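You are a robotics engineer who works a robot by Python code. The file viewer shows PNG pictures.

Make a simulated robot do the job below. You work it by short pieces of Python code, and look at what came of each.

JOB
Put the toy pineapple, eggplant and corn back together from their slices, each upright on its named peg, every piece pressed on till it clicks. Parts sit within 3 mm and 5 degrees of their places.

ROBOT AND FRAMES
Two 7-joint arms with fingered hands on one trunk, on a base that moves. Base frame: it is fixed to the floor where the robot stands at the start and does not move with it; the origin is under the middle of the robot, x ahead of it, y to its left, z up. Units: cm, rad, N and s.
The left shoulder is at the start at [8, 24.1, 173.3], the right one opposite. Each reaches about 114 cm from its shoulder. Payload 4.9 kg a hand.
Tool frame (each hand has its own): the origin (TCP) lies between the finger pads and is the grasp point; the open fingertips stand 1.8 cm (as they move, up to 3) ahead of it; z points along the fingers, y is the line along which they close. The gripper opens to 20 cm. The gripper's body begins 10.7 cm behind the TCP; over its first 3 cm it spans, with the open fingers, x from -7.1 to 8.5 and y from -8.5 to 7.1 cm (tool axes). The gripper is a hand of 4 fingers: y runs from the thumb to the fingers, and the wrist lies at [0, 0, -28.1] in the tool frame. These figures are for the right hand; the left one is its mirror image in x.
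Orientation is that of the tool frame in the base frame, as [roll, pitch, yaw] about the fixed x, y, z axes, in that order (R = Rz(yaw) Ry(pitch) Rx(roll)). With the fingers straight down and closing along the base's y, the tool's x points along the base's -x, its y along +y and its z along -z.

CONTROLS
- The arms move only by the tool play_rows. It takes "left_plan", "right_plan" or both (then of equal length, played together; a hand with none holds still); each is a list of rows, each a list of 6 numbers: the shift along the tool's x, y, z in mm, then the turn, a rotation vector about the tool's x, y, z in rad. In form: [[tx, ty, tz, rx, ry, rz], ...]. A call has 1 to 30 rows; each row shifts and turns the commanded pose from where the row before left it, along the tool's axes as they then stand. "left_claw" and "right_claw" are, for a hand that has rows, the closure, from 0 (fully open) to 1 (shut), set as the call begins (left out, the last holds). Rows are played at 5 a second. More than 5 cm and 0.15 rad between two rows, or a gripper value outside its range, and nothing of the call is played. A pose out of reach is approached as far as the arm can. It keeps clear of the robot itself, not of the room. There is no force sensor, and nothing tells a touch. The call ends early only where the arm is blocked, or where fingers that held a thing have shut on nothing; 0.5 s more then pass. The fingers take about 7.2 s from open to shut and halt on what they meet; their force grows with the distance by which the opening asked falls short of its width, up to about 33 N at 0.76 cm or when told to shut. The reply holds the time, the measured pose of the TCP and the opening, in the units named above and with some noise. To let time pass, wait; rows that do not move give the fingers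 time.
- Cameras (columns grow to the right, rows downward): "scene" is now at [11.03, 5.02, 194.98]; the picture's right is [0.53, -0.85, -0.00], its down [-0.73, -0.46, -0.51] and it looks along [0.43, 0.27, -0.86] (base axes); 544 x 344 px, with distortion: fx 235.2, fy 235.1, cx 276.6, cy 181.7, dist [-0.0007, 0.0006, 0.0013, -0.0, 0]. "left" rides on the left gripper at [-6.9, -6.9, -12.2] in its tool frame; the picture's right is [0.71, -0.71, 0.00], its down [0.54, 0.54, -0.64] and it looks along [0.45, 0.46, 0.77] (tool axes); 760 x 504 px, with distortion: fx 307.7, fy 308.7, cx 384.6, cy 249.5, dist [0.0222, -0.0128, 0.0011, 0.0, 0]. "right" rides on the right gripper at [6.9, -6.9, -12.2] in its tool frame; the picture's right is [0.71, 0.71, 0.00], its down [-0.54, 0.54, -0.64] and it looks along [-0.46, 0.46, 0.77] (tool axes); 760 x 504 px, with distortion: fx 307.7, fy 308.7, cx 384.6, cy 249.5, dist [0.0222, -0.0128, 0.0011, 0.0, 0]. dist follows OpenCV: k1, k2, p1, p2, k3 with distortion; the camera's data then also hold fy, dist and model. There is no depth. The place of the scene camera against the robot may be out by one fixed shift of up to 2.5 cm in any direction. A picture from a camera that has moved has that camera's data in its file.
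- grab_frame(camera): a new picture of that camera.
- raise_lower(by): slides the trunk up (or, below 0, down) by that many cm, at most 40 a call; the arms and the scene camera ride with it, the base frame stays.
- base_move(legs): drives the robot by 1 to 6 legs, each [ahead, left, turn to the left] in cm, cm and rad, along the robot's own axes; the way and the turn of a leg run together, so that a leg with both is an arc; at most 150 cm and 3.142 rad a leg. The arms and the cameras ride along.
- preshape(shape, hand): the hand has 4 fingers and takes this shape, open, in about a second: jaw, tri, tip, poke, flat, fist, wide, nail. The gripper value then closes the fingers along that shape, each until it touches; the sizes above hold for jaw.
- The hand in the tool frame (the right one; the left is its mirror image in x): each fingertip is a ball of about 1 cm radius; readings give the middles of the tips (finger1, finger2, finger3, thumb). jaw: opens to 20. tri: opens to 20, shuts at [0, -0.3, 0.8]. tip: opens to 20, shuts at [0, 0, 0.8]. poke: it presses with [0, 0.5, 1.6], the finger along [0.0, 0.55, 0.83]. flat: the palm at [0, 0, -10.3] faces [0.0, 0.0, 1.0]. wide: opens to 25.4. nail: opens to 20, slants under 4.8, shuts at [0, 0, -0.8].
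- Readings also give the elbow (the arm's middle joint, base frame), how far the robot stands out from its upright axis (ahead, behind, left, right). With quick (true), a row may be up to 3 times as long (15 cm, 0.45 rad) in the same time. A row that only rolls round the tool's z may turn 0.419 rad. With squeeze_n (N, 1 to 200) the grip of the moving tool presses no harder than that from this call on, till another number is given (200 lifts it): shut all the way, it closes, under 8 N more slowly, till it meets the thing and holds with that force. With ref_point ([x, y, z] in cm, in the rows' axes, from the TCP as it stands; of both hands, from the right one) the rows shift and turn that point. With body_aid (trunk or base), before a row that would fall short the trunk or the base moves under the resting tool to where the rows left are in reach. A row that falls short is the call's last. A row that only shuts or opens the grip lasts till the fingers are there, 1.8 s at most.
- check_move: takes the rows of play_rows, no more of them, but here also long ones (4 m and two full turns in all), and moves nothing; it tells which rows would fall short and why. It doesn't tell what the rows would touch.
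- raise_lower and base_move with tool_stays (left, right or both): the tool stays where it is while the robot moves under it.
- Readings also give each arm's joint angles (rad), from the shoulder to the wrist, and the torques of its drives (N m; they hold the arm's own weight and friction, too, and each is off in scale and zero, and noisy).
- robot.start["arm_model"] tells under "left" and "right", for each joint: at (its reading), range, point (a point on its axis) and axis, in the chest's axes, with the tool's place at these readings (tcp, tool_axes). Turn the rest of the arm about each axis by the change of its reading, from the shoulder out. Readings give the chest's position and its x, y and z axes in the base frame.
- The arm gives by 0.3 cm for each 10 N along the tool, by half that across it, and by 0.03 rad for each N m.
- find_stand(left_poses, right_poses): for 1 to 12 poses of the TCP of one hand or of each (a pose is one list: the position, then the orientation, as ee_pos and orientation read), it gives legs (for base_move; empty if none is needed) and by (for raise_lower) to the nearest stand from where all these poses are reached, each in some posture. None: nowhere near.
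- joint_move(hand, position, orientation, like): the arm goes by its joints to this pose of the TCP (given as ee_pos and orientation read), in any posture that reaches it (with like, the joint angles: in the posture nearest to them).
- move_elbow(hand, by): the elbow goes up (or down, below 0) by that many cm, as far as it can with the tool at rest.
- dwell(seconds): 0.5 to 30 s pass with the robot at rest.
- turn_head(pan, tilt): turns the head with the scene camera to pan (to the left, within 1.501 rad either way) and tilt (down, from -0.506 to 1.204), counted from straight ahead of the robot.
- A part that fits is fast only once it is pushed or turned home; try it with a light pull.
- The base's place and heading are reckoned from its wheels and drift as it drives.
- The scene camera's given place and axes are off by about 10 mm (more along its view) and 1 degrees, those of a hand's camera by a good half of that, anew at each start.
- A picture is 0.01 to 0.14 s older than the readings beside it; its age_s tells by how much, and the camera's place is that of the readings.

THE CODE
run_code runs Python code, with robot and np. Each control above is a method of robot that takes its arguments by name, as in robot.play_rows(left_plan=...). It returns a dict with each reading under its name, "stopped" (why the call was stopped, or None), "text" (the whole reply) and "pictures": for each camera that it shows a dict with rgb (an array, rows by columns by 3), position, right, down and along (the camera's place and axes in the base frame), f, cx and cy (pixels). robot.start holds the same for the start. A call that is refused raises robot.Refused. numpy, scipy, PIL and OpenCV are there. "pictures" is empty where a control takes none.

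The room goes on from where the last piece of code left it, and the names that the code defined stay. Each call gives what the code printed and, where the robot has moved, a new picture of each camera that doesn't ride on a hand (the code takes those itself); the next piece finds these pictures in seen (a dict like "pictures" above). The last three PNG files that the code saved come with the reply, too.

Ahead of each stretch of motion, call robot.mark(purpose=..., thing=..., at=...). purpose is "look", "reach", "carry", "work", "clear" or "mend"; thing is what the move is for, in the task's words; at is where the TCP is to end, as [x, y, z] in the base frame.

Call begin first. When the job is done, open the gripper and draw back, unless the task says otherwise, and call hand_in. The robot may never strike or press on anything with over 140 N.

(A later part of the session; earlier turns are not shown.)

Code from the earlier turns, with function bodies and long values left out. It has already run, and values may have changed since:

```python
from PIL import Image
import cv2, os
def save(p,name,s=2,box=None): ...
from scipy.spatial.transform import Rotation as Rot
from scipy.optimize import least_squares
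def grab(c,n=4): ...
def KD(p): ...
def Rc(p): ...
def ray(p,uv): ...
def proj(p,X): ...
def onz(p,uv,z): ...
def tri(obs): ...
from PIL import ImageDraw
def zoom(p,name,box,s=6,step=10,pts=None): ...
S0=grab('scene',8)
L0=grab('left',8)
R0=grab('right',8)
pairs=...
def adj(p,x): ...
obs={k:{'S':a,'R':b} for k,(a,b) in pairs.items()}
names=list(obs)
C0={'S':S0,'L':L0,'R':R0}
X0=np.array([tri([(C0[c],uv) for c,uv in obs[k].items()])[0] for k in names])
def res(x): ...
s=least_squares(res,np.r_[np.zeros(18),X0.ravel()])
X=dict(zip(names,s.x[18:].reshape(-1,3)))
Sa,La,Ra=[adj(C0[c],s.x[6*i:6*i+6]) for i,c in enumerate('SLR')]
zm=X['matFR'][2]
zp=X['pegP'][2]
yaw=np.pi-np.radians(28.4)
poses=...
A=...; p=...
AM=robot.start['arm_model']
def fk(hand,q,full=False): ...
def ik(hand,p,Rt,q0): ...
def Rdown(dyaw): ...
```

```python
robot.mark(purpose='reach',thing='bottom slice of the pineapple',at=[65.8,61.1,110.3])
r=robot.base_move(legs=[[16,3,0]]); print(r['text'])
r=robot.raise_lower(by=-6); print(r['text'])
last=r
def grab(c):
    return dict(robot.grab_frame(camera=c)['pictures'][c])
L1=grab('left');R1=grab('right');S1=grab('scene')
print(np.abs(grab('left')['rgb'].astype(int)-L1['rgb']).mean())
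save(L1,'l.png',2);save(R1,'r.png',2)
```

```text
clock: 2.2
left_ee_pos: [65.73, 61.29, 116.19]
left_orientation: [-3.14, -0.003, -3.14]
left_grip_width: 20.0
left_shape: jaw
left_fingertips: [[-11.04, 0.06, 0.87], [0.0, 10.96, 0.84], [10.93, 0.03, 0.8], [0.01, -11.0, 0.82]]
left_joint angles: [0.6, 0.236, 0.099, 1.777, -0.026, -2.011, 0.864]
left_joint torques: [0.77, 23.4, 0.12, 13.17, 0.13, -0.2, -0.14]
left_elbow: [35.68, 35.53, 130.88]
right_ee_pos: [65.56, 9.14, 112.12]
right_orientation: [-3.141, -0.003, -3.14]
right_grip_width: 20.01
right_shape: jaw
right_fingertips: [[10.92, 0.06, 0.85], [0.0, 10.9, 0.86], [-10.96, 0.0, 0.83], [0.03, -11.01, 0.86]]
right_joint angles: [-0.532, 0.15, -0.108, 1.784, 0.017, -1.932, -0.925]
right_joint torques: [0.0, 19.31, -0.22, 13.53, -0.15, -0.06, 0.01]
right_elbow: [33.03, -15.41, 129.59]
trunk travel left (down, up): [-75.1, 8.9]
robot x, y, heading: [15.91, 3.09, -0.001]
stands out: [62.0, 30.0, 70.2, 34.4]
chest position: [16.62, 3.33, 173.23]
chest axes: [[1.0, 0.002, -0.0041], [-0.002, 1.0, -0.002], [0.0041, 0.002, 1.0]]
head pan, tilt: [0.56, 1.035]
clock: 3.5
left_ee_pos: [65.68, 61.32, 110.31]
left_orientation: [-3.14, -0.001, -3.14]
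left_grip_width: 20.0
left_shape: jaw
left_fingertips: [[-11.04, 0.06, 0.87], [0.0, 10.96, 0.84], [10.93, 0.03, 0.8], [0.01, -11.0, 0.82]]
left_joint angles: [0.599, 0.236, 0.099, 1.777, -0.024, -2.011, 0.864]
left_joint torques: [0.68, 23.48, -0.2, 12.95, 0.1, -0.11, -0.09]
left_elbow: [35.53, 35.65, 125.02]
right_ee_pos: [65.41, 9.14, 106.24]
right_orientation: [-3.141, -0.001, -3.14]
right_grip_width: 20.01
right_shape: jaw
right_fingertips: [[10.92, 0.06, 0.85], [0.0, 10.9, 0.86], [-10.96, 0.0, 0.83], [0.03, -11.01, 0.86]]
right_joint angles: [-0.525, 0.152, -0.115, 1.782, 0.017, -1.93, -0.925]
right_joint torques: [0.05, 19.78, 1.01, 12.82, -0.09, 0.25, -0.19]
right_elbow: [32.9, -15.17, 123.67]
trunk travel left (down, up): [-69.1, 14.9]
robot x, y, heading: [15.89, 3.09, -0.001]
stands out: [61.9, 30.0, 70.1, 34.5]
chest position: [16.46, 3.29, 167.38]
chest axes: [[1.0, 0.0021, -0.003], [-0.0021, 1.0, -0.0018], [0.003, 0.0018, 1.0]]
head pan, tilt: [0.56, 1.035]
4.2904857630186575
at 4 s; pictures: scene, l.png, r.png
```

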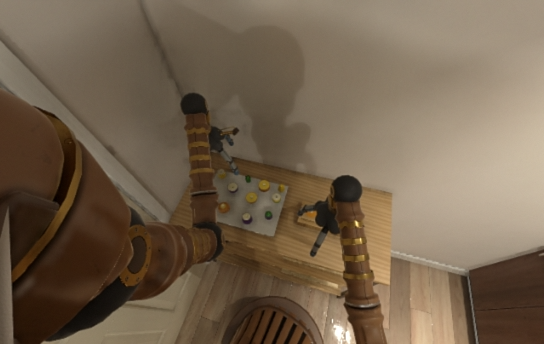

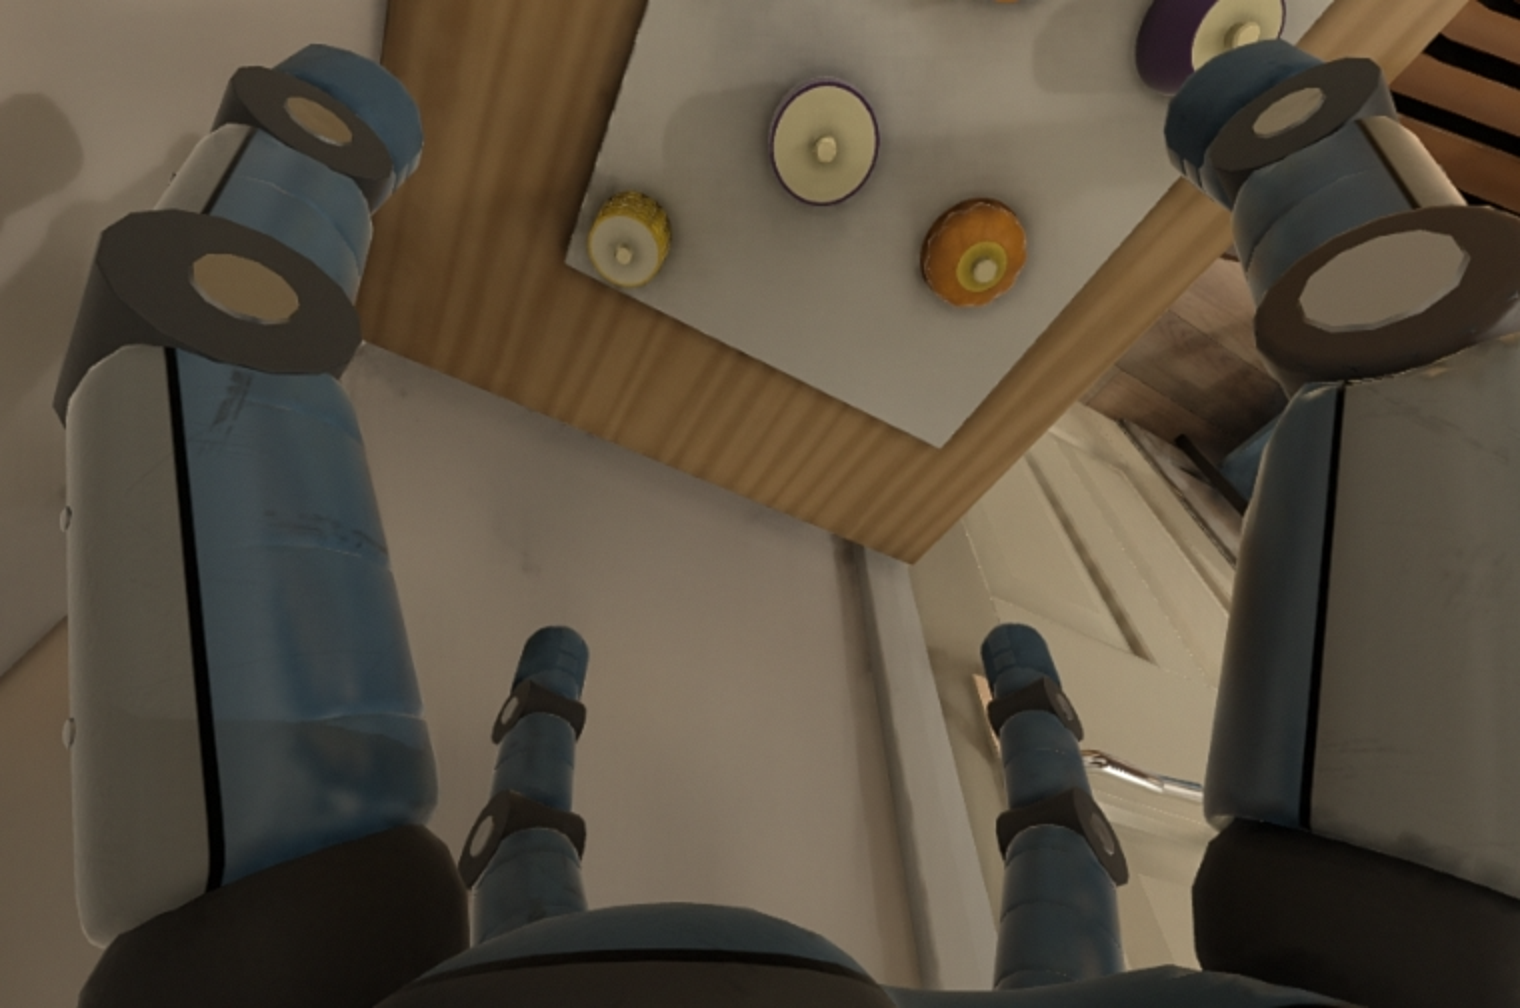

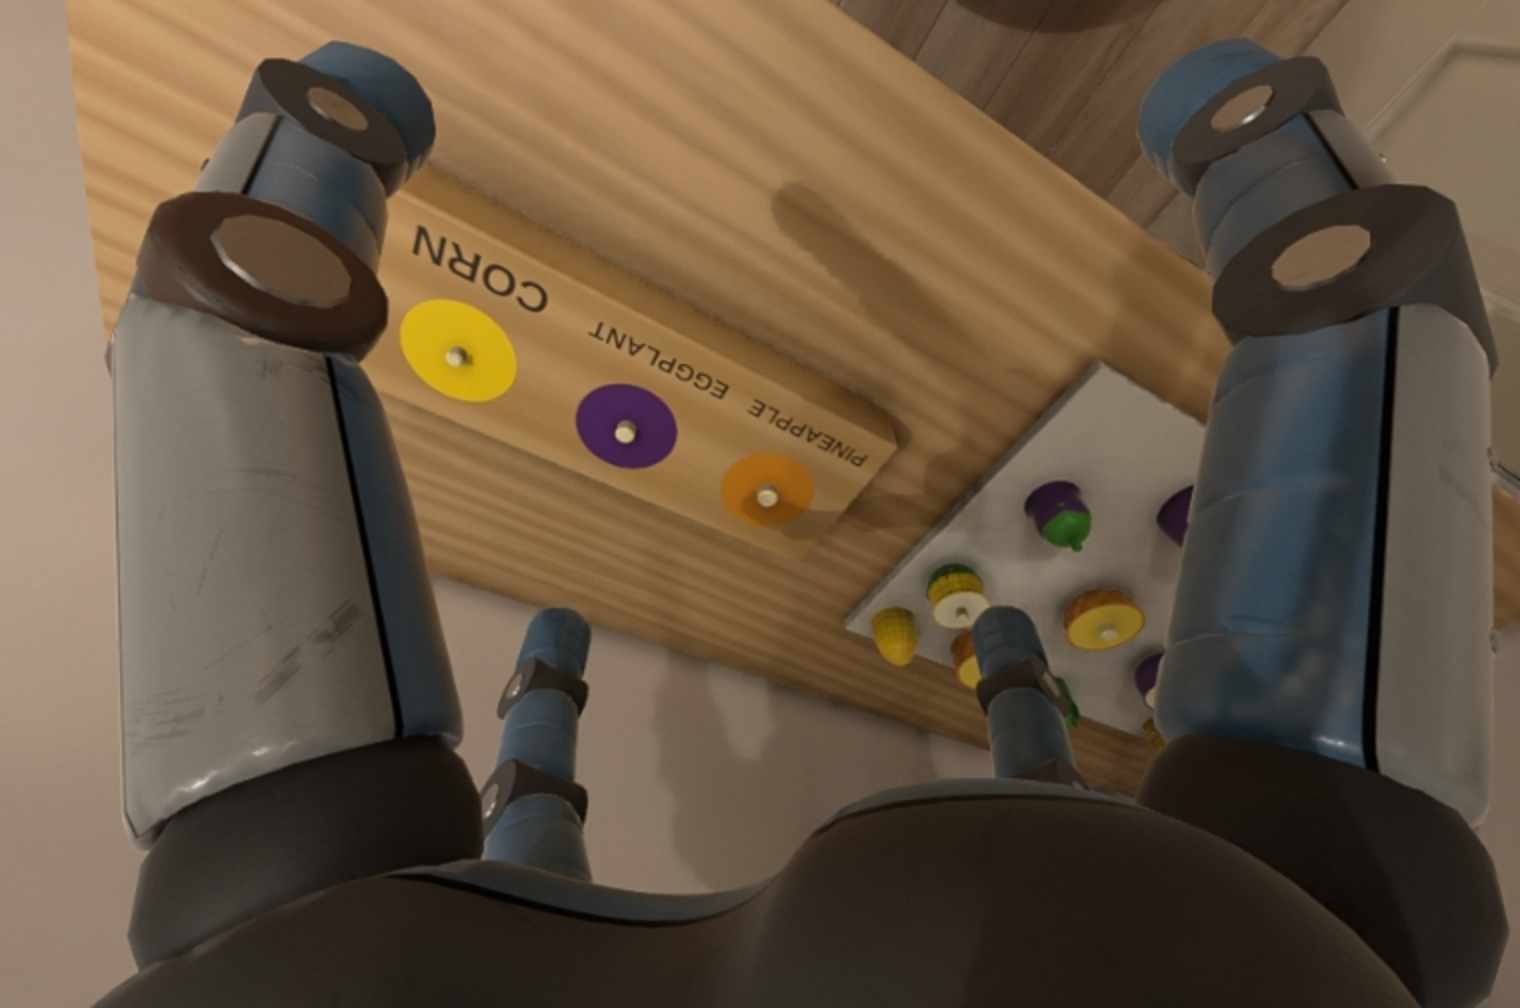

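```python
def grab(c,n=6):
    ps=[robot.grab_frame(camera=c)['pictures'][c] for i in range(n)]
    p=dict(ps[-1]); p['rgb']=np.mean([q['rgb'].astype(float) for q in ps],0).round().astype(np.uint8)
    p['sd']=np.std([q['position'] for q in ps],0)
    for k in ['position','right','down','along']: p[k]=np.mean([q[k] for q in ps],0)
    p['rd']={k:v for k,v in last.items() if k not in('pictures','text')}
    return p
L1=grab('left');R1=grab('right');S1=grab('scene')
print(L1['sd'],L1['position'])
zoom(L1,'l.png',(280,25,530,165),6)
zoom(R1,'r.png',(190,140,430,275),6)
zoom(R1,'r2.png',(410,230,600,360),7)
for uv in [(383.5,248),(312.5,216.5),(227.5,178.5)]: print(onz(R1,uv,89.8))
```

```text
[0.00000000e+00 7.10542736e-15 0.00000000e+00] [ 72.61  54.36 122.49]
[75.29151842 18.99542155 89.8       ]
[77.67506728 10.20694578 89.8       ]
[80.02885128  1.37931828 89.8       ]
at 4 s; pictures: l.png, r.png, r2.png
```

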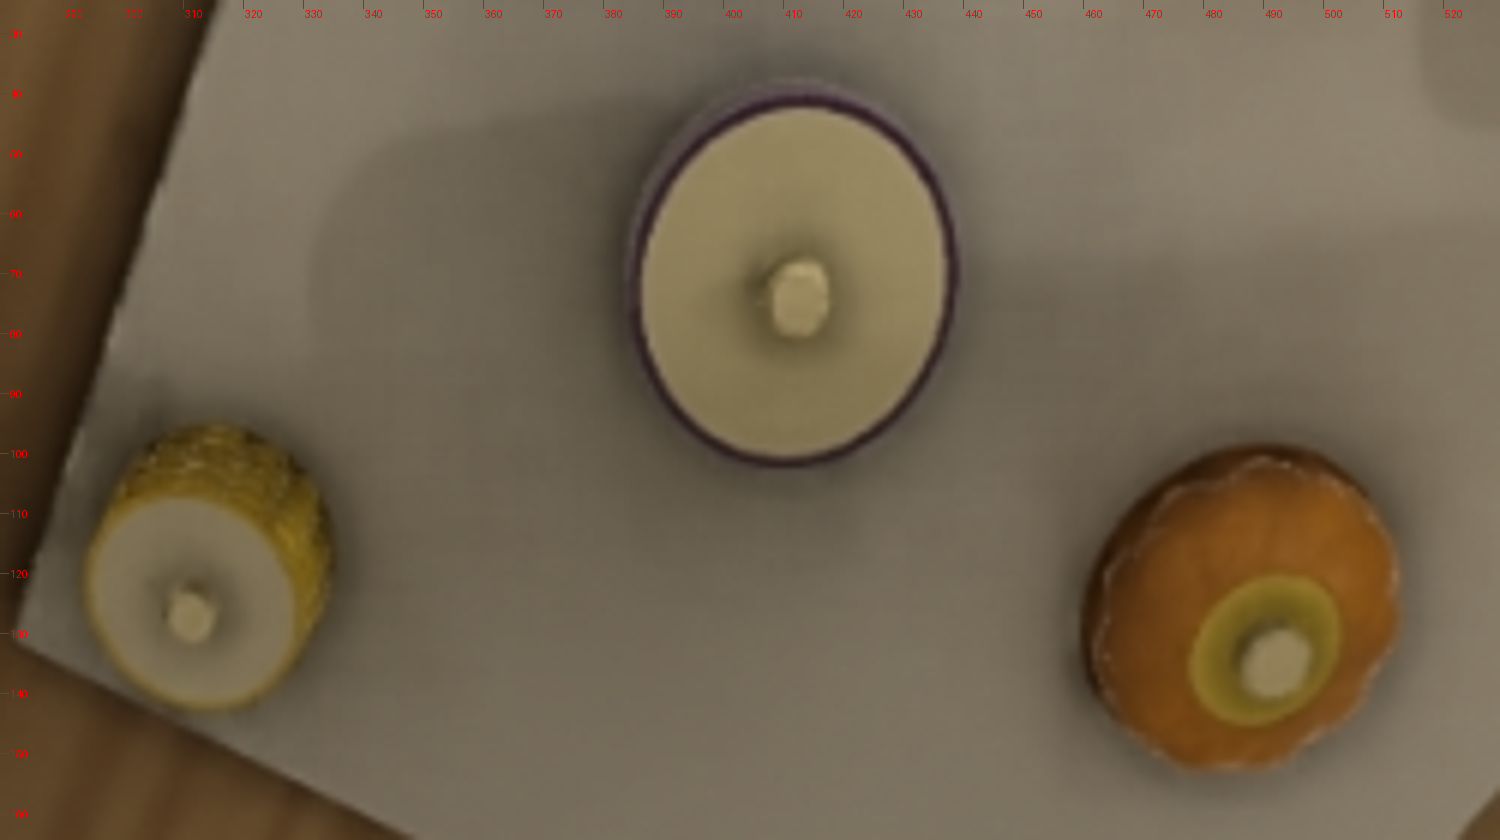

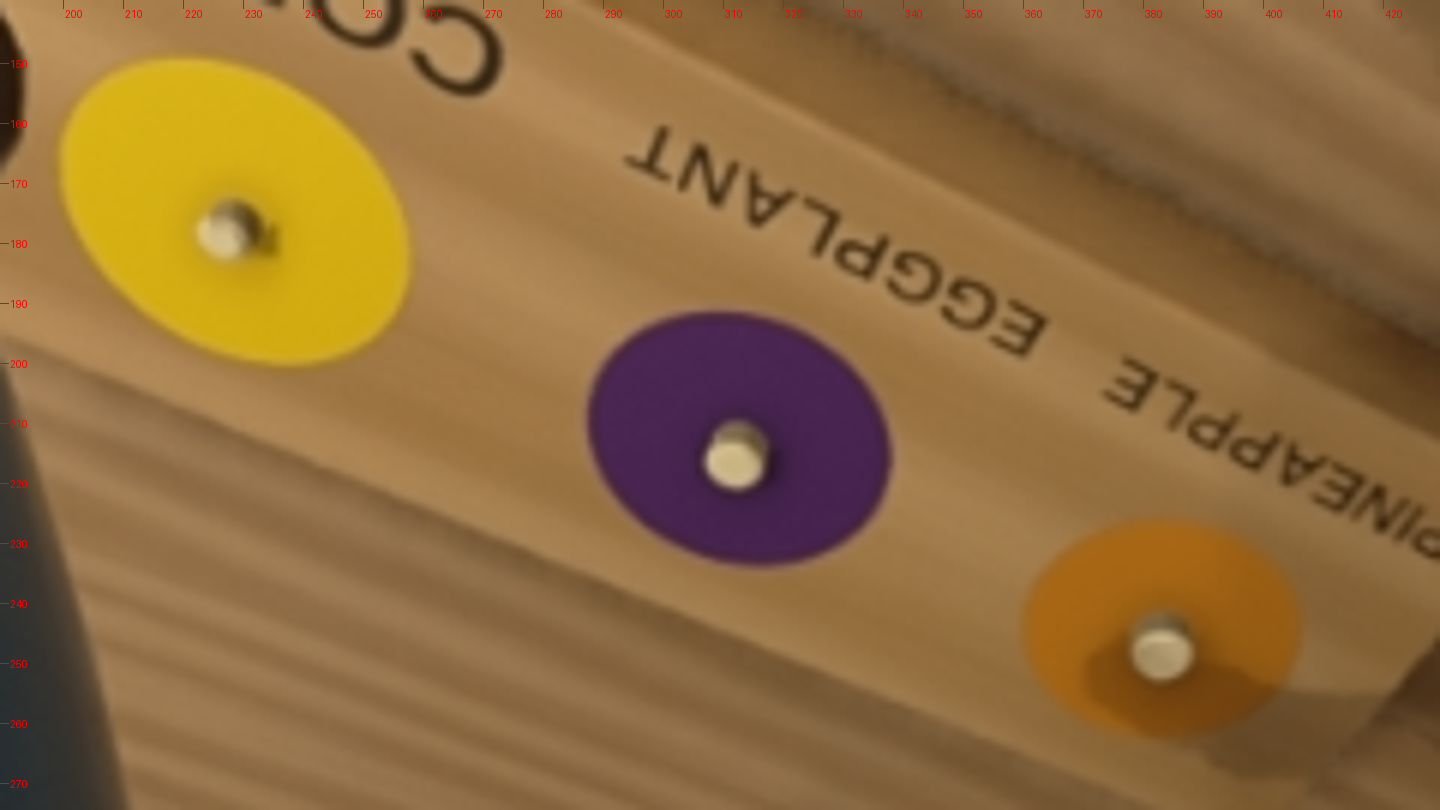

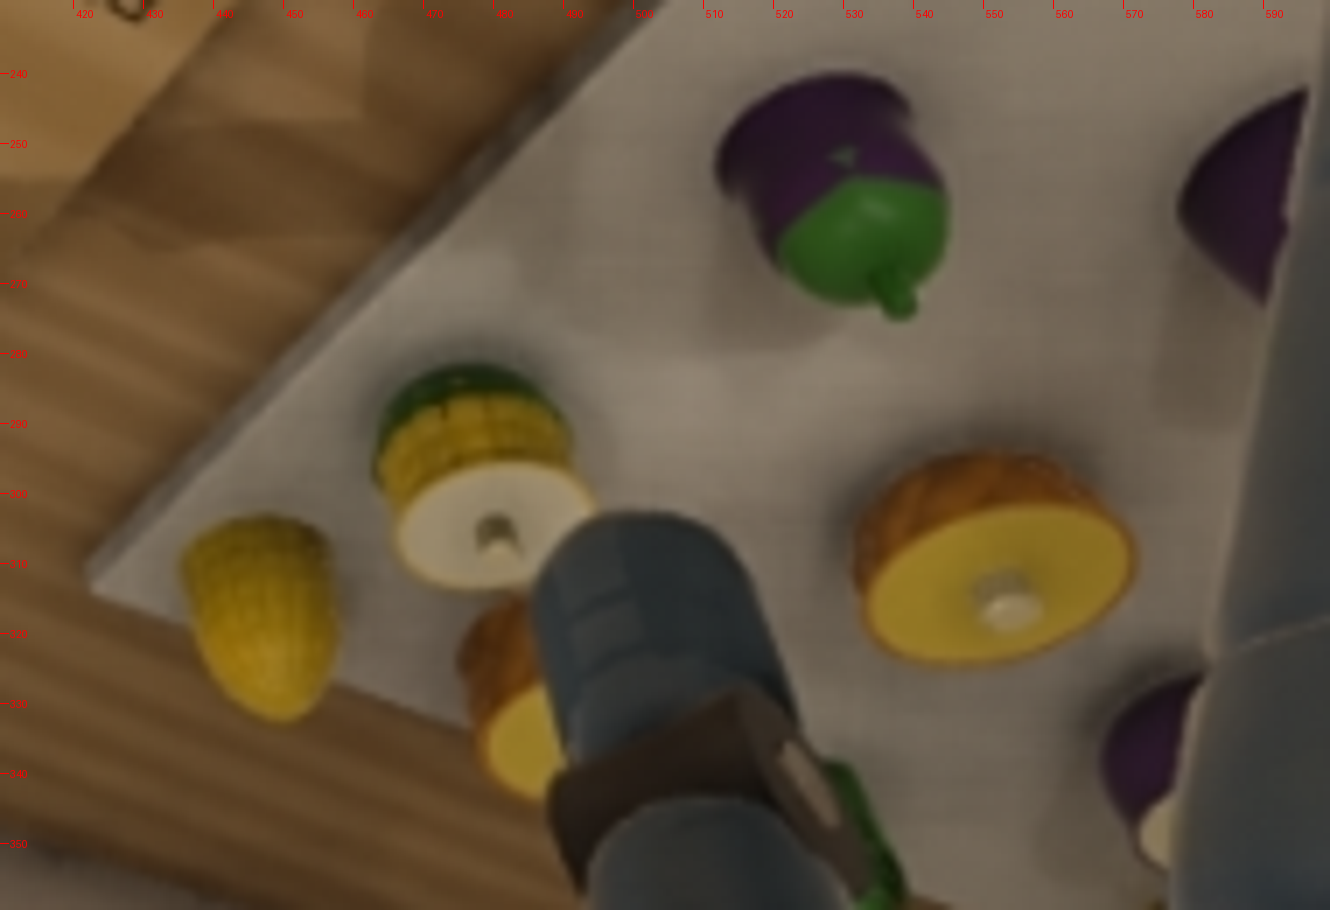

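```python
def pose(h,r=None):
    r=r or last
    return np.array(r[h+'_ee_pos'],float),Rot.from_euler('xyz',r[h+'_orientation']).as_matrix()
def ease(n):
    t=np.arange(1,n+1)/n; return t*t*(3-2*t)
def torows(p0,R0_,ps,Rs):
    rows=[];p=p0;R=R0_
    for a,b in zip(ps,Rs):
        rows.append([float(v) for v in np.r_[10*R.T@(a-p),Rot.from_matrix(R.T@b).as_rotvec()]]);p,R=a,b
    return rows
def line(h,p1,R1_,n):
    p0,Q=pose(h); s=ease(n); rv=Rot.from_matrix(R1_@Q.T).as_rotvec() if R1_ is not None else np.zeros(3)
    return torows(p0,Q,[p0+(np.array(p1)-p0)*u for u in s],[Rot.from_rotvec(rv*u).as_matrix()@Q for u in s])
LOG=[]
def play(**k):
    global last
    last=robot.play_rows(**k); LOG.append({a:b for a,b in last.items() if a not in('pictures','text')})
    r=last
    print('t',r['clock'],'stop',r['stopped'],'pos',r['left_ee_pos'],'ori',r['left_orientation'],'w',r['left_grip_width'],'\n   tips',r['left_fingertips'],'\n   tq',r['left_joint torques'],'chest',r['chest position'])
    return r
RL=Rdown(-29)
lp=line('left',[67,46.5,100],RL,22); rp=line('right',[64,-21,102],Rdown(8),22)
print(robot.check_move(left_plan=lp,right_plan=rp)['text'])
robot.mark(purpose='reach',thing='bottom slice of the pineapple',at=[67,46.5,100])
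r=play(left_plan=lp,right_plan=rp,left_claw=1-7.5/20)
print(r['text'])
L2=grab('left');R2=grab('right')
save(L2,'l.png',2);save(R2,'r.png',2)
```

```text
every row is in reach
left fingertips at the last pose, as now bent (base frame): [[76.5, 41.0, 99.3], [72.2, 56.0, 99.3], [57.2, 51.7, 99.3], [61.5, 36.7, 99.3]]
right fingertips at the last pose, as now bent (base frame): [[53.1, -22.7, 101.3], [62.4, -10.4, 101.3], [74.7, -19.6, 101.3], [65.4, -32.0, 101.3]]
t 9.0 stop None pos [66.85, 46.43, 100.11] ori [3.141, -0.003, 2.638] w 7.5 
   tips [[-4.63, 0.03, 0.7], [0.06, 4.71, 0.7], [4.7, -0.13, 0.71], [-0.06, -4.64, 0.77]] 
   tq [0.55, 16.95, -0.08, 14.26, 0.18, -0.24, 0.02] chest [16.37, 3.06, 167.4]
clock: 9.0
left_ee_pos: [66.85, 46.43, 100.11]
left_orientation: [3.141, -0.003, 2.638]
left_grip_width: 7.5
left_shape: jaw
left_fingertips: [[-4.63, 0.03, 0.7], [0.06, 4.71, 0.7], [4.7, -0.13, 0.71], [-0.06, -4.64, 0.77]]
left_joint angles: [0.452, 0.035, -0.033, 1.768, 0.0, -1.803, 0.649]
left_joint torques: [0.55, 16.95, -0.08, 14.26, 0.18, -0.24, 0.02]
left_elbow: [29.18, 29.4, 123.06]
right_ee_pos: [63.88, -21.13, 101.94]
right_orientation: [3.141, -0.004, -3.001]
right_grip_width: 20.01
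right_shape: jaw
right_fingertips: [[10.92, 0.06, 0.85], [0.0, 10.9, 0.86], [-10.96, 0.0, 0.83], [0.03, -11.01, 0.86]]
right_joint angles: [-0.201, -0.117, 0.188, 1.974, 0.024, -1.862, -1.688]
right_joint torques: [0.16, 11.33, 0.39, 13.62, -0.02, 0.11, -0.1]
right_elbow: [23.01, -22.11, 122.44]
left joints allow a turn about the tool's z of: [3.665, -2.269]
right joints allow a turn about the tool's z of: [4.712, -1.396]
trunk travel left (down, up): [-69.1, 14.9]
robot x, y, heading: [15.89, 3.09, -0.001]
stands out: [60.0, 30.0, 52.1, 36.4]
chest position: [16.37, 3.06, 167.4]
chest axes: [[1.0, 0.002, -0.0026], [-0.002, 1.0, -0.0005], [0.0026, 0.0005, 1.0]]
head pan, tilt: [0.56, 1.035]
at 9 s; pictures: scene, l.png, r.png
```

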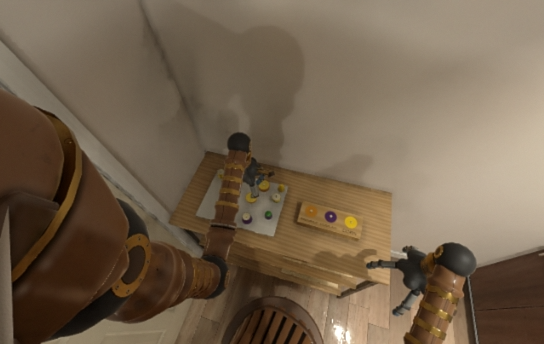

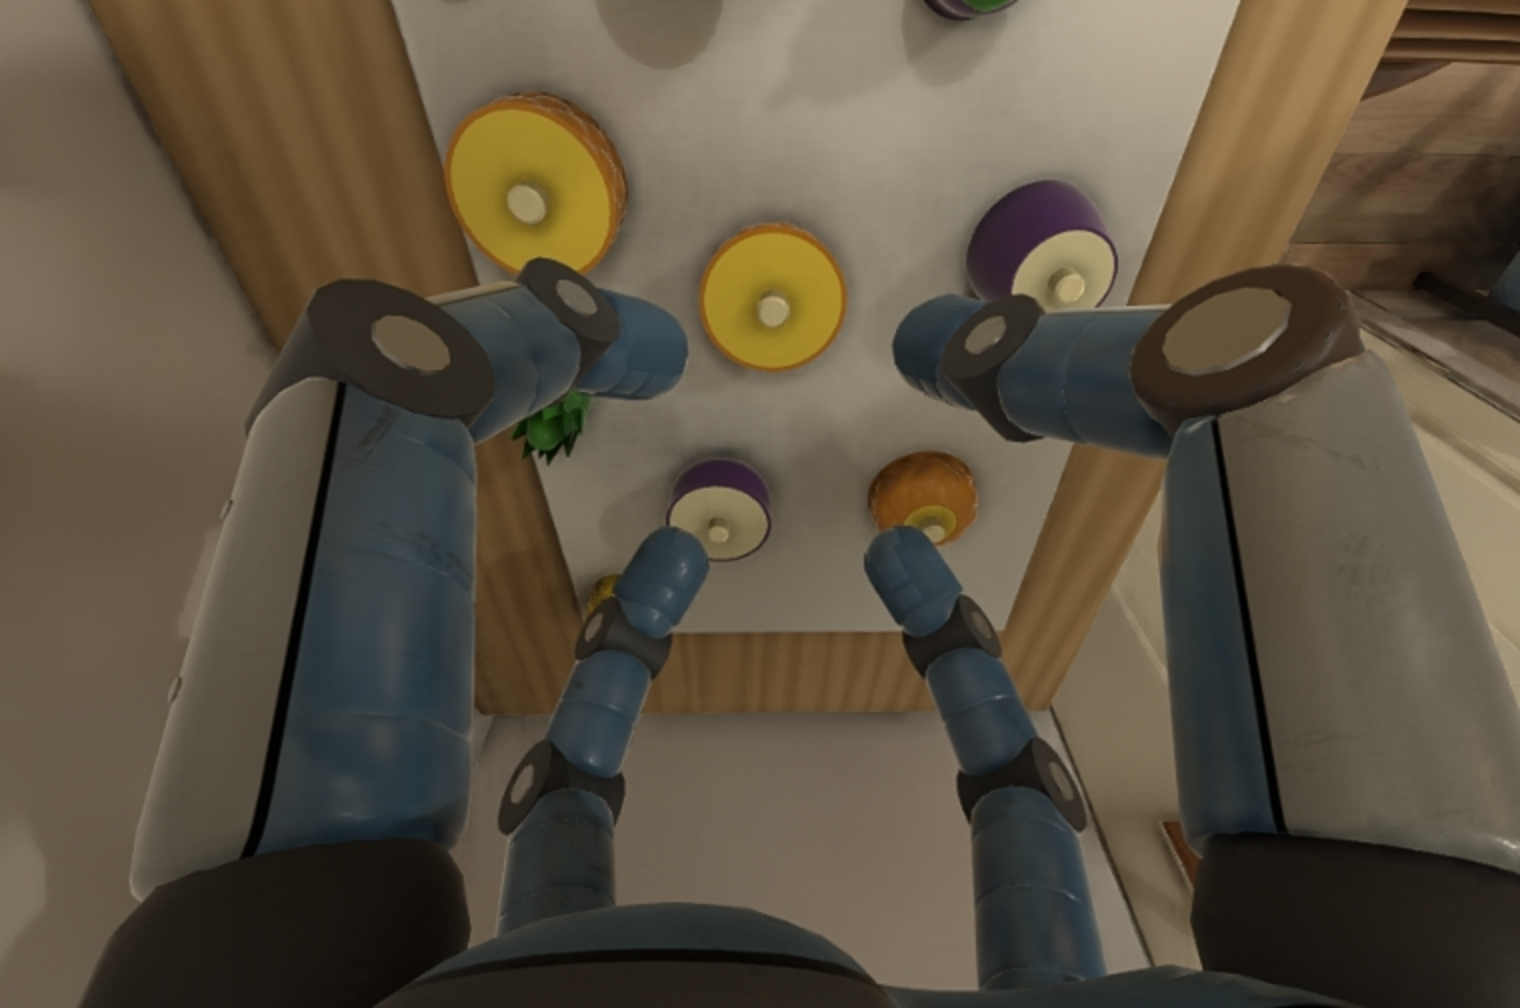

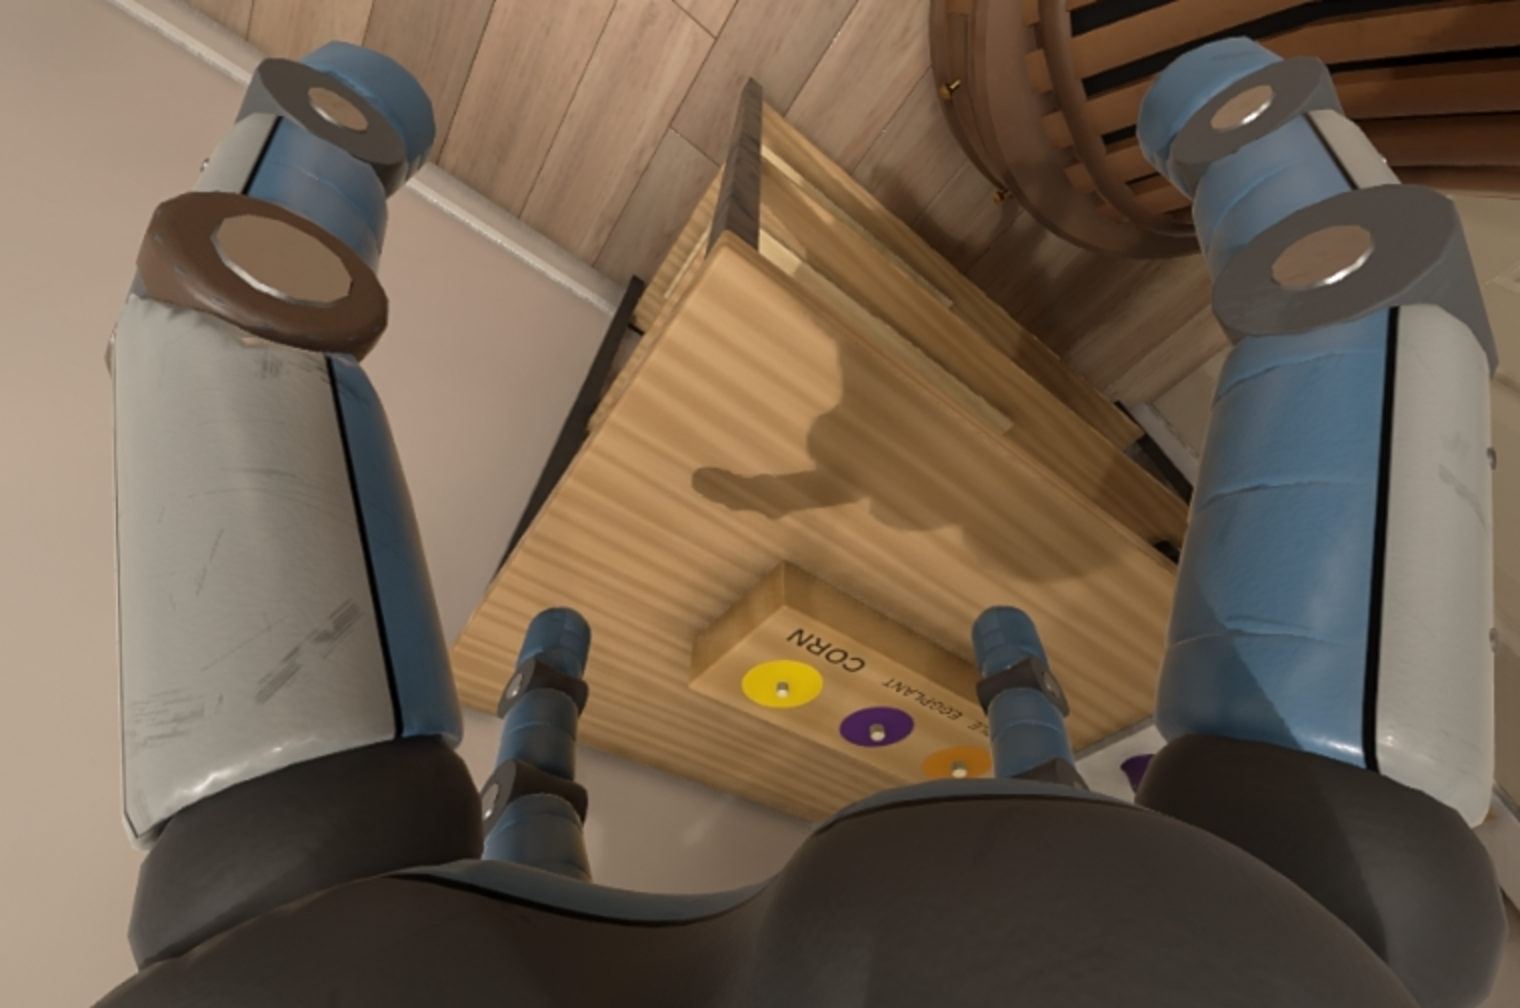

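```python
from scipy.ndimage import map_coordinates, gaussian_filter
def rays(p,uv):
    K,D=KD(p); n=cv2.undistortPoints(np.array(uv,float).reshape(-1,1,2),K,D)[:,0]
    d=np.c_[n,np.ones(len(n))]@Rc(p).T; return d/np.linalg.norm(d,axis=1)[:,None]
def onzs(p,uv,z):
    d=rays(p,uv); return p['position']+d*((z-p['position'][2])/d[:,2])[:,None]
def circ(c,r,n=72):
    a=np.arange(n)*2*np.pi/n; return np.c_[c[0]+r*np.cos(a),c[1]+r*np.sin(a),np.full(n,c[2])]
def fitc(p,uv,z):
    Q=onzs(p,uv,z)[:,:2]; c=Q.mean(0)
    s=least_squares(lambda x:np.linalg.norm(Q-x[:2],axis=1)-x[2],[*c,np.linalg.norm(Q-c,axis=1).mean()],loss='soft_l1',f_scale=.02)
    return np.r_[s.x[:2],z],s.x[2],s.fun
CH={'yel':lambda I:I[...,1]/(I[...,0]+5),'G':lambda I:I[...,1],'nG':lambda I:-I[...,1],'nB':lambda I:-I[...,2]/(I[...,0]+5),'B':lambda I:I[...,2]/(I[...,0]+5)}
def edges(p,c,r,ch,w=4,it=3,n=90):
    F=gaussian_filter(CH[ch](p['rgb'].astype(float)),.6)
    for k in range(it):
        U=proj(p,circ(c,r,n));T=np.roll(U,-1,0)-np.roll(U,1,0);N=np.c_[T[:,1],-T[:,0]];N/=np.linalg.norm(N,axis=1)[:,None]
        N*=np.sign(((U-U.mean(0))*N).sum(1))[:,None]
        t=np.arange(-w,w+.01,.1);Q=U[:,None]+N[:,None]*t[None,:,None]
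        V=map_coordinates(F,[Q[...,1],Q[...,0]],order=3,mode='nearest');G=-np.gradient(V,axis=1);j=G.argmax(1);g=G.max(1)
        E=Q[np.arange(n),j];ok=(j>2)&(j<len(t)-3)&(g>.4*np.median(g))&(E[:,1]>1)
        E=E[ok];c,r,f=fitc(p,E,c[2]);ok=np.abs(f)<max(.02,2.5*1.48*np.median(np.abs(f)));E=E[ok];c,r,f=fitc(p,E,c[2]);w=max(1.5,w*.6)
    return E,c,r,f.std()
def sheet(items,name,half=14,s=9,cols=6):
    ims=[]
    for lab,p,uv,*pts in items:
        u,v=int(round(uv[0])),int(round(uv[1]));box=(u-half,v-half,u+half,v+half)
        im=Image.fromarray(p['rgb']).crop(box).resize((2*half*s,2*half*s),Image.BICUBIC);d=ImageDraw.Draw(im)
        for a,b in (pts[0] if pts else [uv]):
            x=(a-box[0]+.5)*s;y=(b-box[1]+.5)*s;e=1 if pts else 2;d.ellipse([x-e,y-e,x+e,y+e],fill='cyan')
        d.text((2,2),'%s %.1f %.1f'%(lab,uv[0],uv[1]),fill='red');ims.append(im)
    W=2*half*s;cols=min(cols,len(ims));o=Image.new('RGB',(W*cols,W*((len(ims)+cols-1)//cols)))
    for i,im in enumerate(ims):o.paste(im,(W*(i%cols),W*(i//cols)))
    o.save(name)
V={'L0':L0,'L1':L1,'L2':L2,'R0':R0,'R1':R1,'R2':R2}
CO=[]
spec=[('L2','P1',(386.5,150),88.5,2.45,'yel'),('L2','P2',(264,95),88.5,2.45,'yel'),('L2','E1',(360,261),88.8,2.15,'G'),('L1','E1',(411.5,72),88.8,2.15,'G'),
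('L2','E2',(532,138),89.5,1.6,'G'),('L1','C2',(311,125),89,1.6,'B'),('L1','P3',(490,132.7),88.6,1.2,'yel'),('L0','P3',(361.3,19.7),88.6,1.2,'yel'),
('R1','dC',(228.5,175),89.2,2.6,'nB'),('R1','dE',(312.7,213),89.2,2.6,'nG'),('R1','dP',(383.5,244.5),89.2,2.6,'nB'),
('R2','dC',(391,342),89.2,2.6,'nB'),('R2','dE',(438,363),89.2,2.6,'nG'),('R0','dE',(272.5,267),89.2,2.6,'nG'),('R0','dP',(327,287),89.2,2.6,'nB'),
('R1','P1',(551.5,313),88.5,2.45,'yel'),('R0','P1',(466.5,333),88.5,2.45,'yel'),('R0','P2',(427,349),88.5,2.45,'yel'),('R1','C1',(480,304.5),89,1.65,'B'),('R0','C1',(408,328),89,1.65,'B')]
it=[]
for v,k,uv,z,r,ch in spec:
    E,c,r,sd=edges(V[v],onz(V[v],uv,z),r,ch,w=3);CO.append((v,k,E));print(v,k,c.round(2),round(r,2),round(sd,3),len(E));it.append((v+k,V[v],uv,E))
sheet(it,'c.png',48,3,5)
PO=[('L0','matFL',(373.2,142.6)),('L1','matFL',(470,223.5)),('L1','matBL',(282.5,131)),('L2','matFL',(501,315.3)),('R0','matFR',(446,243.3)),('R1','matFR',(549.5,181)),('R0','matBR',(369.8,332)),('R1','matBR',(422.3,313.3)),
('L0','tabFL',(378,217)),('L1','tabFL',(457,281.5)),('L2','tabFL',(524.5,354.5)),('L2','tabBL',(239.5,356)),
('R0','bFL',(371.5,272.5)),('R1','bFL',(448,221)),('R1','bBL',(400.5,279.5)),('R0','bBL',(343,311)),('R0','tabFR',(67,3)),('R2','tabFR',(362,122)),
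('R0','pP',(326,290.2)),('R1','pP',(383,248.4)),('R2','pP',(479.5,386)),('L0','pP3',(361,20)),('L1','pP3',(492,135.3)),('L2','pP3',(467,266)),('R0','pP3',(541.3,332)),('L2','pE2',(535,144)),('L1','pE2',(622,17))]
sheet([(v+k,V[v],uv) for v,k,uv in PO],'p.png',12,9,7)
```

```text
L2 P1 [66.7  46.53 88.5 ] 2.72 0.007 89
L2 P2 [76.09 44.98 88.5 ] 2.49 0.034 30
L2 E1 [66.14 58.35 88.8 ] 2.5 0.012 73
L1 E1 [66.37 56.78 88.8 ] 2.44 0.007 88
L2 E2 [56.76 42.31 89.5 ] 1.8 0.005 58
L1 C2 [70.26 67.42 89.  ] 1.73 0.014 88
L1 P3 [55.99 54.54 88.6 ] 1.34 0.011 88
L0 P3 [56.62 54.67 88.6 ] 1.34 0.008 89
R1 dC [80.1   1.36 89.2 ] 2.93 0.027 63
R1 dE [77.74 10.18 89.2 ] 2.82 0.01 90
R1 dP [75.36 19.01 89.2 ] 2.86 0.013 90
R2 dC [80.44  2.32 89.2 ] 2.93 0.062 75
R2 dE [77.81 11.13 89.2 ] 2.83 0.008 64
R0 dE [78.23 10.19 89.2 ] 2.82 0.015 90
R0 dP [75.86 19.03 89.2 ] 2.85 0.018 85
R1 P1 [66.96 46.79 88.5 ] 2.6 0.034 81
R0 P1 [67.38 46.82 88.5 ] 2.59 0.053 68
R0 P2 [76.46 45.75 88.5 ] 2.77 0.034 68
R1 C1 [73.3  36.86 89.  ] 1.87 0.049 66
R0 C1 [73.97 36.96 89.  ] 1.96 0.086 81
at 9 s; pictures: c.png, p.png
```

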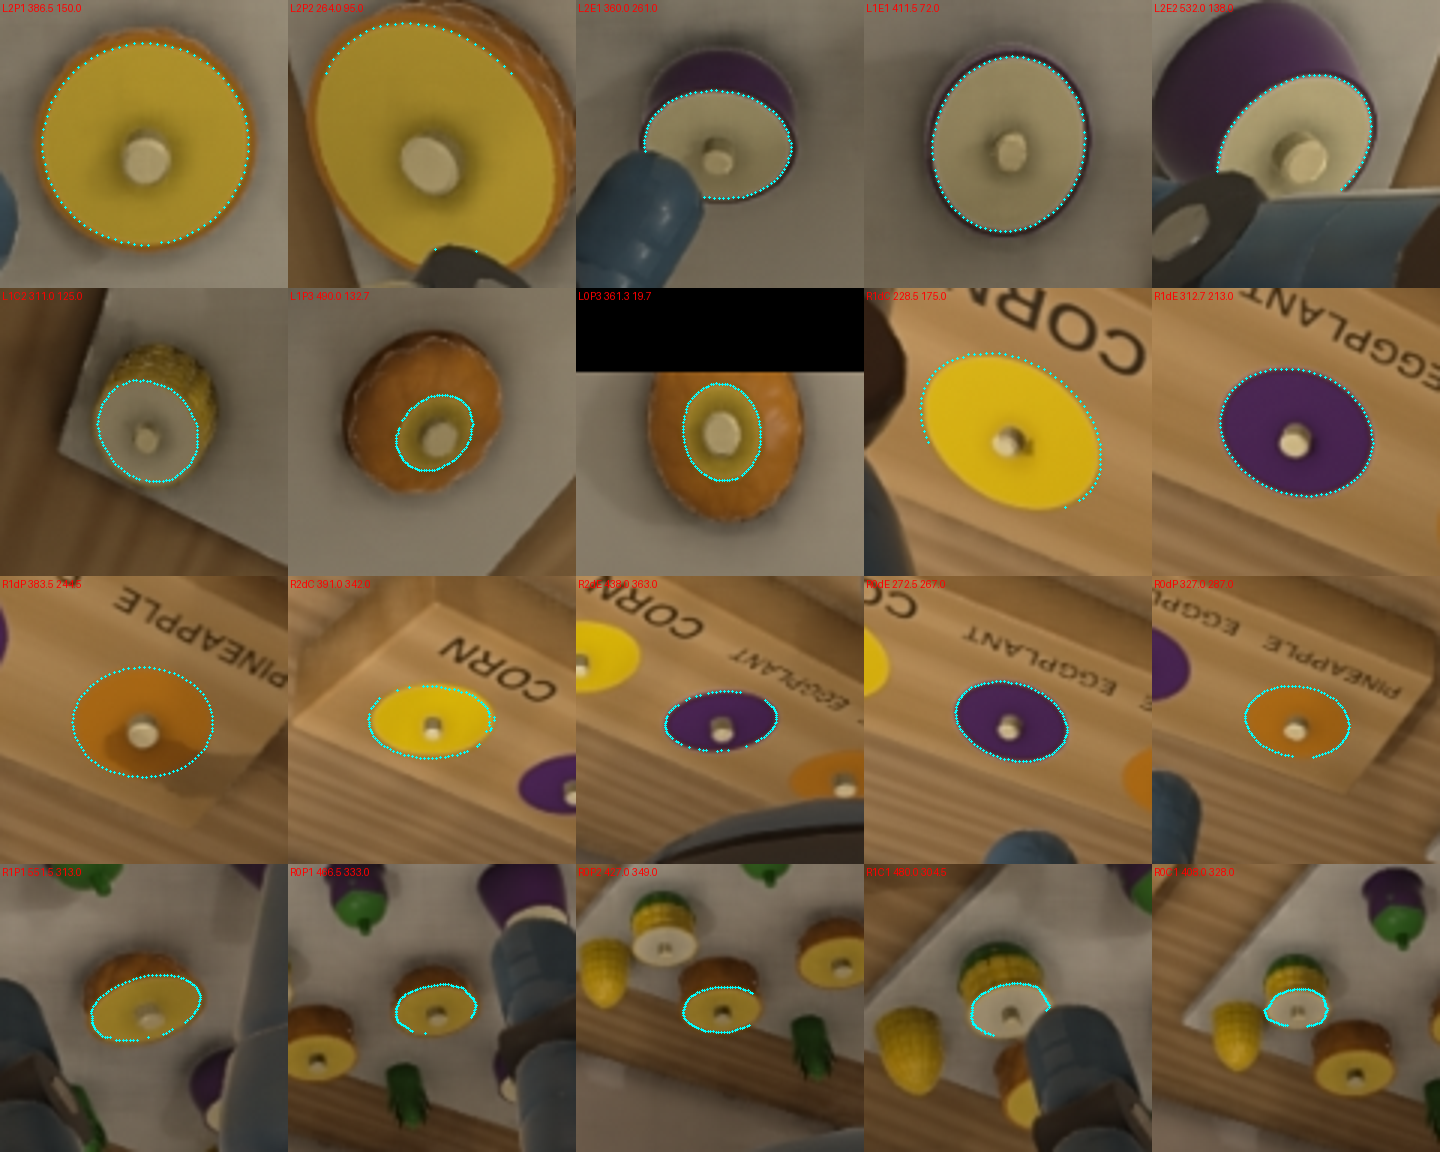

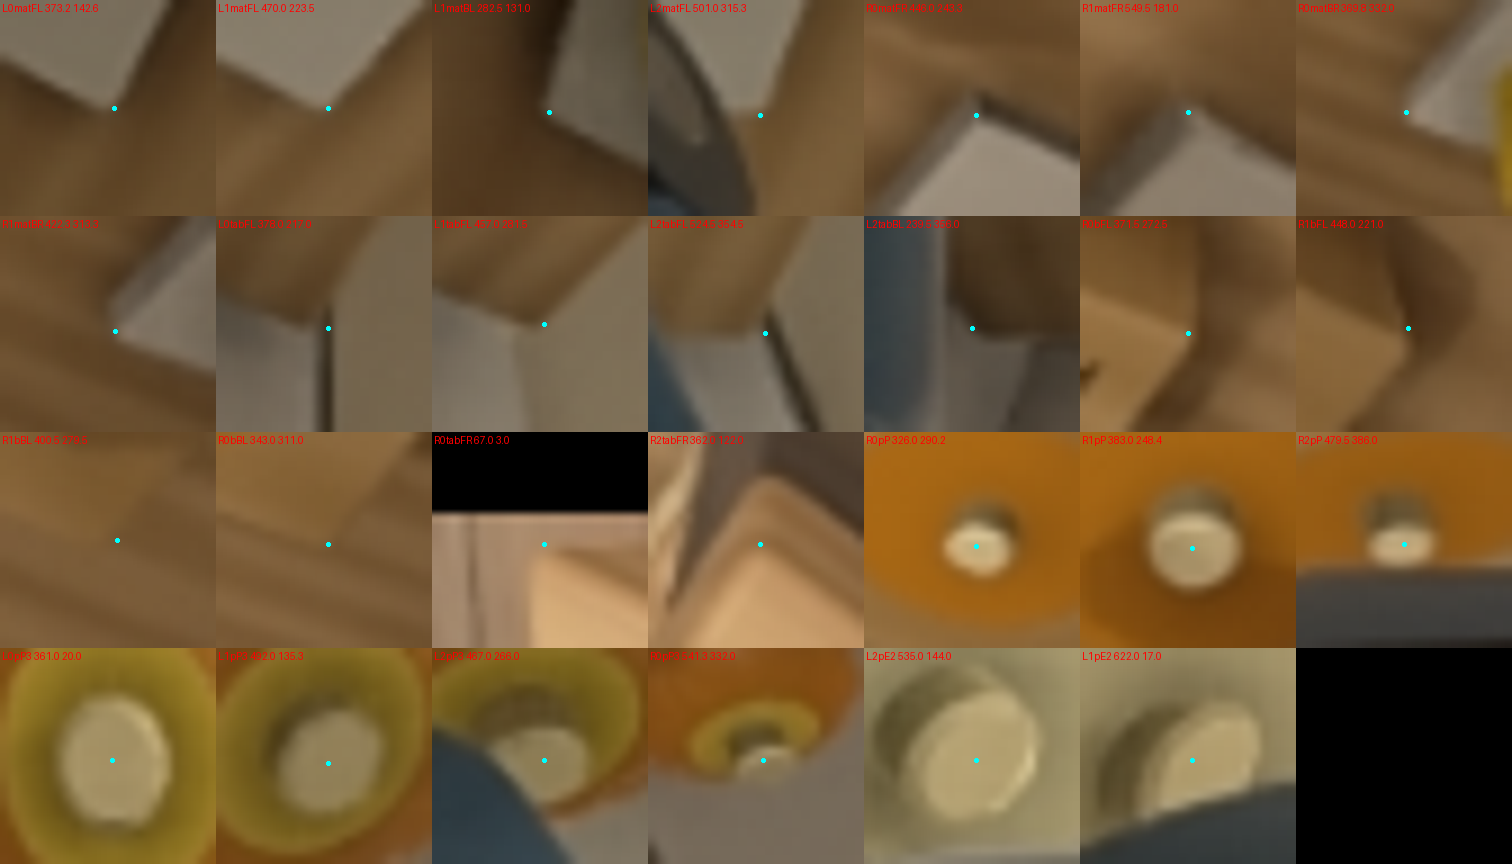

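```python
CH['nb']=lambda I:-I[...,2]; CH['b']=lambda I:I[...,2]
CO=[]
spec=[('L2','P1',(386.5,150),88.5,2.7,'G'),('L2','P2',(264,98),88.5,2.7,'yel'),('L2','E1',(360,261),88.8,2.45,'G'),('L1','E1',(411.5,72),88.8,2.45,'G'),
('L2','E2',(532,138),89.5,1.8,'G'),('L1','C2',(311,125),89,1.7,'b'),('L1','P3',(490,132.7),88.6,1.3,'yel'),('L0','P3',(361.3,19.7),88.6,1.3,'yel'),
('R1','dC',(228.5,175),89.2,2.83,'nb'),('R1','dE',(312.7,213),89.2,2.83,'nG'),('R1','dP',(383.5,244.5),89.2,2.83,'nb'),
('R2','dC',(391,342),89.2,2.83,'nb'),('R2','dE',(438,363),89.2,2.83,'nG'),('R0','dE',(272.5,267),89.2,2.83,'nG'),('R0','dP',(327,287),89.2,2.83,'nb'),
('R1','P1',(551.5,313),88.5,2.7,'G'),('R0','P1',(466.5,333),88.5,2.7,'G'),('R0','P2',(427,349),88.5,2.7,'G'),('R1','C1',(480,304.5),89,1.8,'b'),('R0','C1',(408,328),89,1.8,'b')]
it=[]
for v,k,uv,z,r,ch in spec:
    E,c,r,sd=edges(V[v],onz(V[v],uv,z),r,ch,w=3);CO.append((v,k,E));print(v,k,c.round(2),round(r,2),round(sd,3),len(E));it.append((v+k,V[v],uv,E))
sheet(it,'c.png',48,3,5)
PO=[('L0','matFL',(372.6,143)),('L1','matFL',(469.7,224)),('L1','matBL',(281.9,131.4)),('L2','matFL',(500.7,314.7)),('R0','matFR',(446.2,243.2)),('R1','matFR',(549.5,181)),('R0','matBR',(369.6,332.4)),('R1','matBR',(422,313.7)),
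('L0','tabFL',(376,217)),('L1','tabFL',(456,282.3)),('L2','tabFL',(522.5,354.9)),
('R0','bFL',(371.7,272.3)),('R1','bFL',(448,223.5)),('R1','bBL',(400.5,280)),('R0','bBL',(343,311)),('R0','tabFR',(66,4)),('R2','tabFR',(362.5,122.5)),
('R0','pP',(326.1,290.4)),('R1','pP',(383.1,248.6)),('R2','pP',(479.3,386.4)),('L0','pP3',(361.1,20)),('L1','pP3',(492.2,135)),('L2','pP3',(466.5,266.6)),('R0','pP3',(541.3,332.2)),('L2','pE2',(535,143.6)),('L1','pE2',(622.5,18.3))]
# fingertip silhouettes
def tipedges(p,h,i):
    P_,R_=pose(h,p['rd']); c=P_+R_@np.array(p['rd'][h+'_fingertips'][i]); d=c-p['position'];d/=np.linalg.norm(d)
    a=np.cross(d,[0,0,1.]);a/=np.linalg.norm(a);b=np.cross(d,a);t=np.linspace(0,2*np.pi,40)[:,None]
    return proj(p,c)[0],proj(p,c+np.cos(t)*a+np.sin(t)*b)
sheet([(v+str(i),V[v],*tipedges(V[v],'left',i)) for v in('L2','L1') for i in range(4)],'t.png',48,4,4)
```

```text
L2 P1 [66.7  46.54 88.5 ] 2.72 0.008 90
L2 P2 [76.02 45.24 88.5 ] 2.73 0.007 79
L2 E1 [66.14 58.35 88.8 ] 2.5 0.012 73
L1 E1 [66.37 56.78 88.8 ] 2.44 0.007 88
L2 E2 [56.76 42.31 89.5 ] 1.8 0.005 58
L1 C2 [70.25 67.45 89.  ] 1.75 0.015 87
L1 P3 [55.99 54.54 88.6 ] 1.34 0.01 87
L0 P3 [56.62 54.67 88.6 ] 1.34 0.008 89
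R1 dC [80.09  1.35 89.2 ] 2.69 0.017 90
R1 dE [77.74 10.18 89.2 ] 2.82 0.01 90
R1 dP [75.36 19.01 89.2 ] 2.85 0.016 90
R2 dC [80.21  2.17 89.2 ] 2.64 0.038 87
R2 dE [77.81 11.13 89.2 ] 2.83 0.01 70
R0 dE [78.23 10.19 89.2 ] 2.82 0.015 90
R0 dP [75.86 19.03 89.2 ] 2.84 0.021 86
R1 P1 [66.98 46.86 88.5 ] 2.63 0.023 89
R0 P1 [67.47 46.94 88.5 ] 2.65 0.044 90
R0 P2 [76.54 45.71 88.5 ] 2.71 0.055 89
R1 C1 [73.35 37.01 89.  ] 1.96 0.053 78
R0 C1 [74.01 37.01 89.  ] 1.99 0.041 90
at 9 s; pictures: c.png, t.png
```

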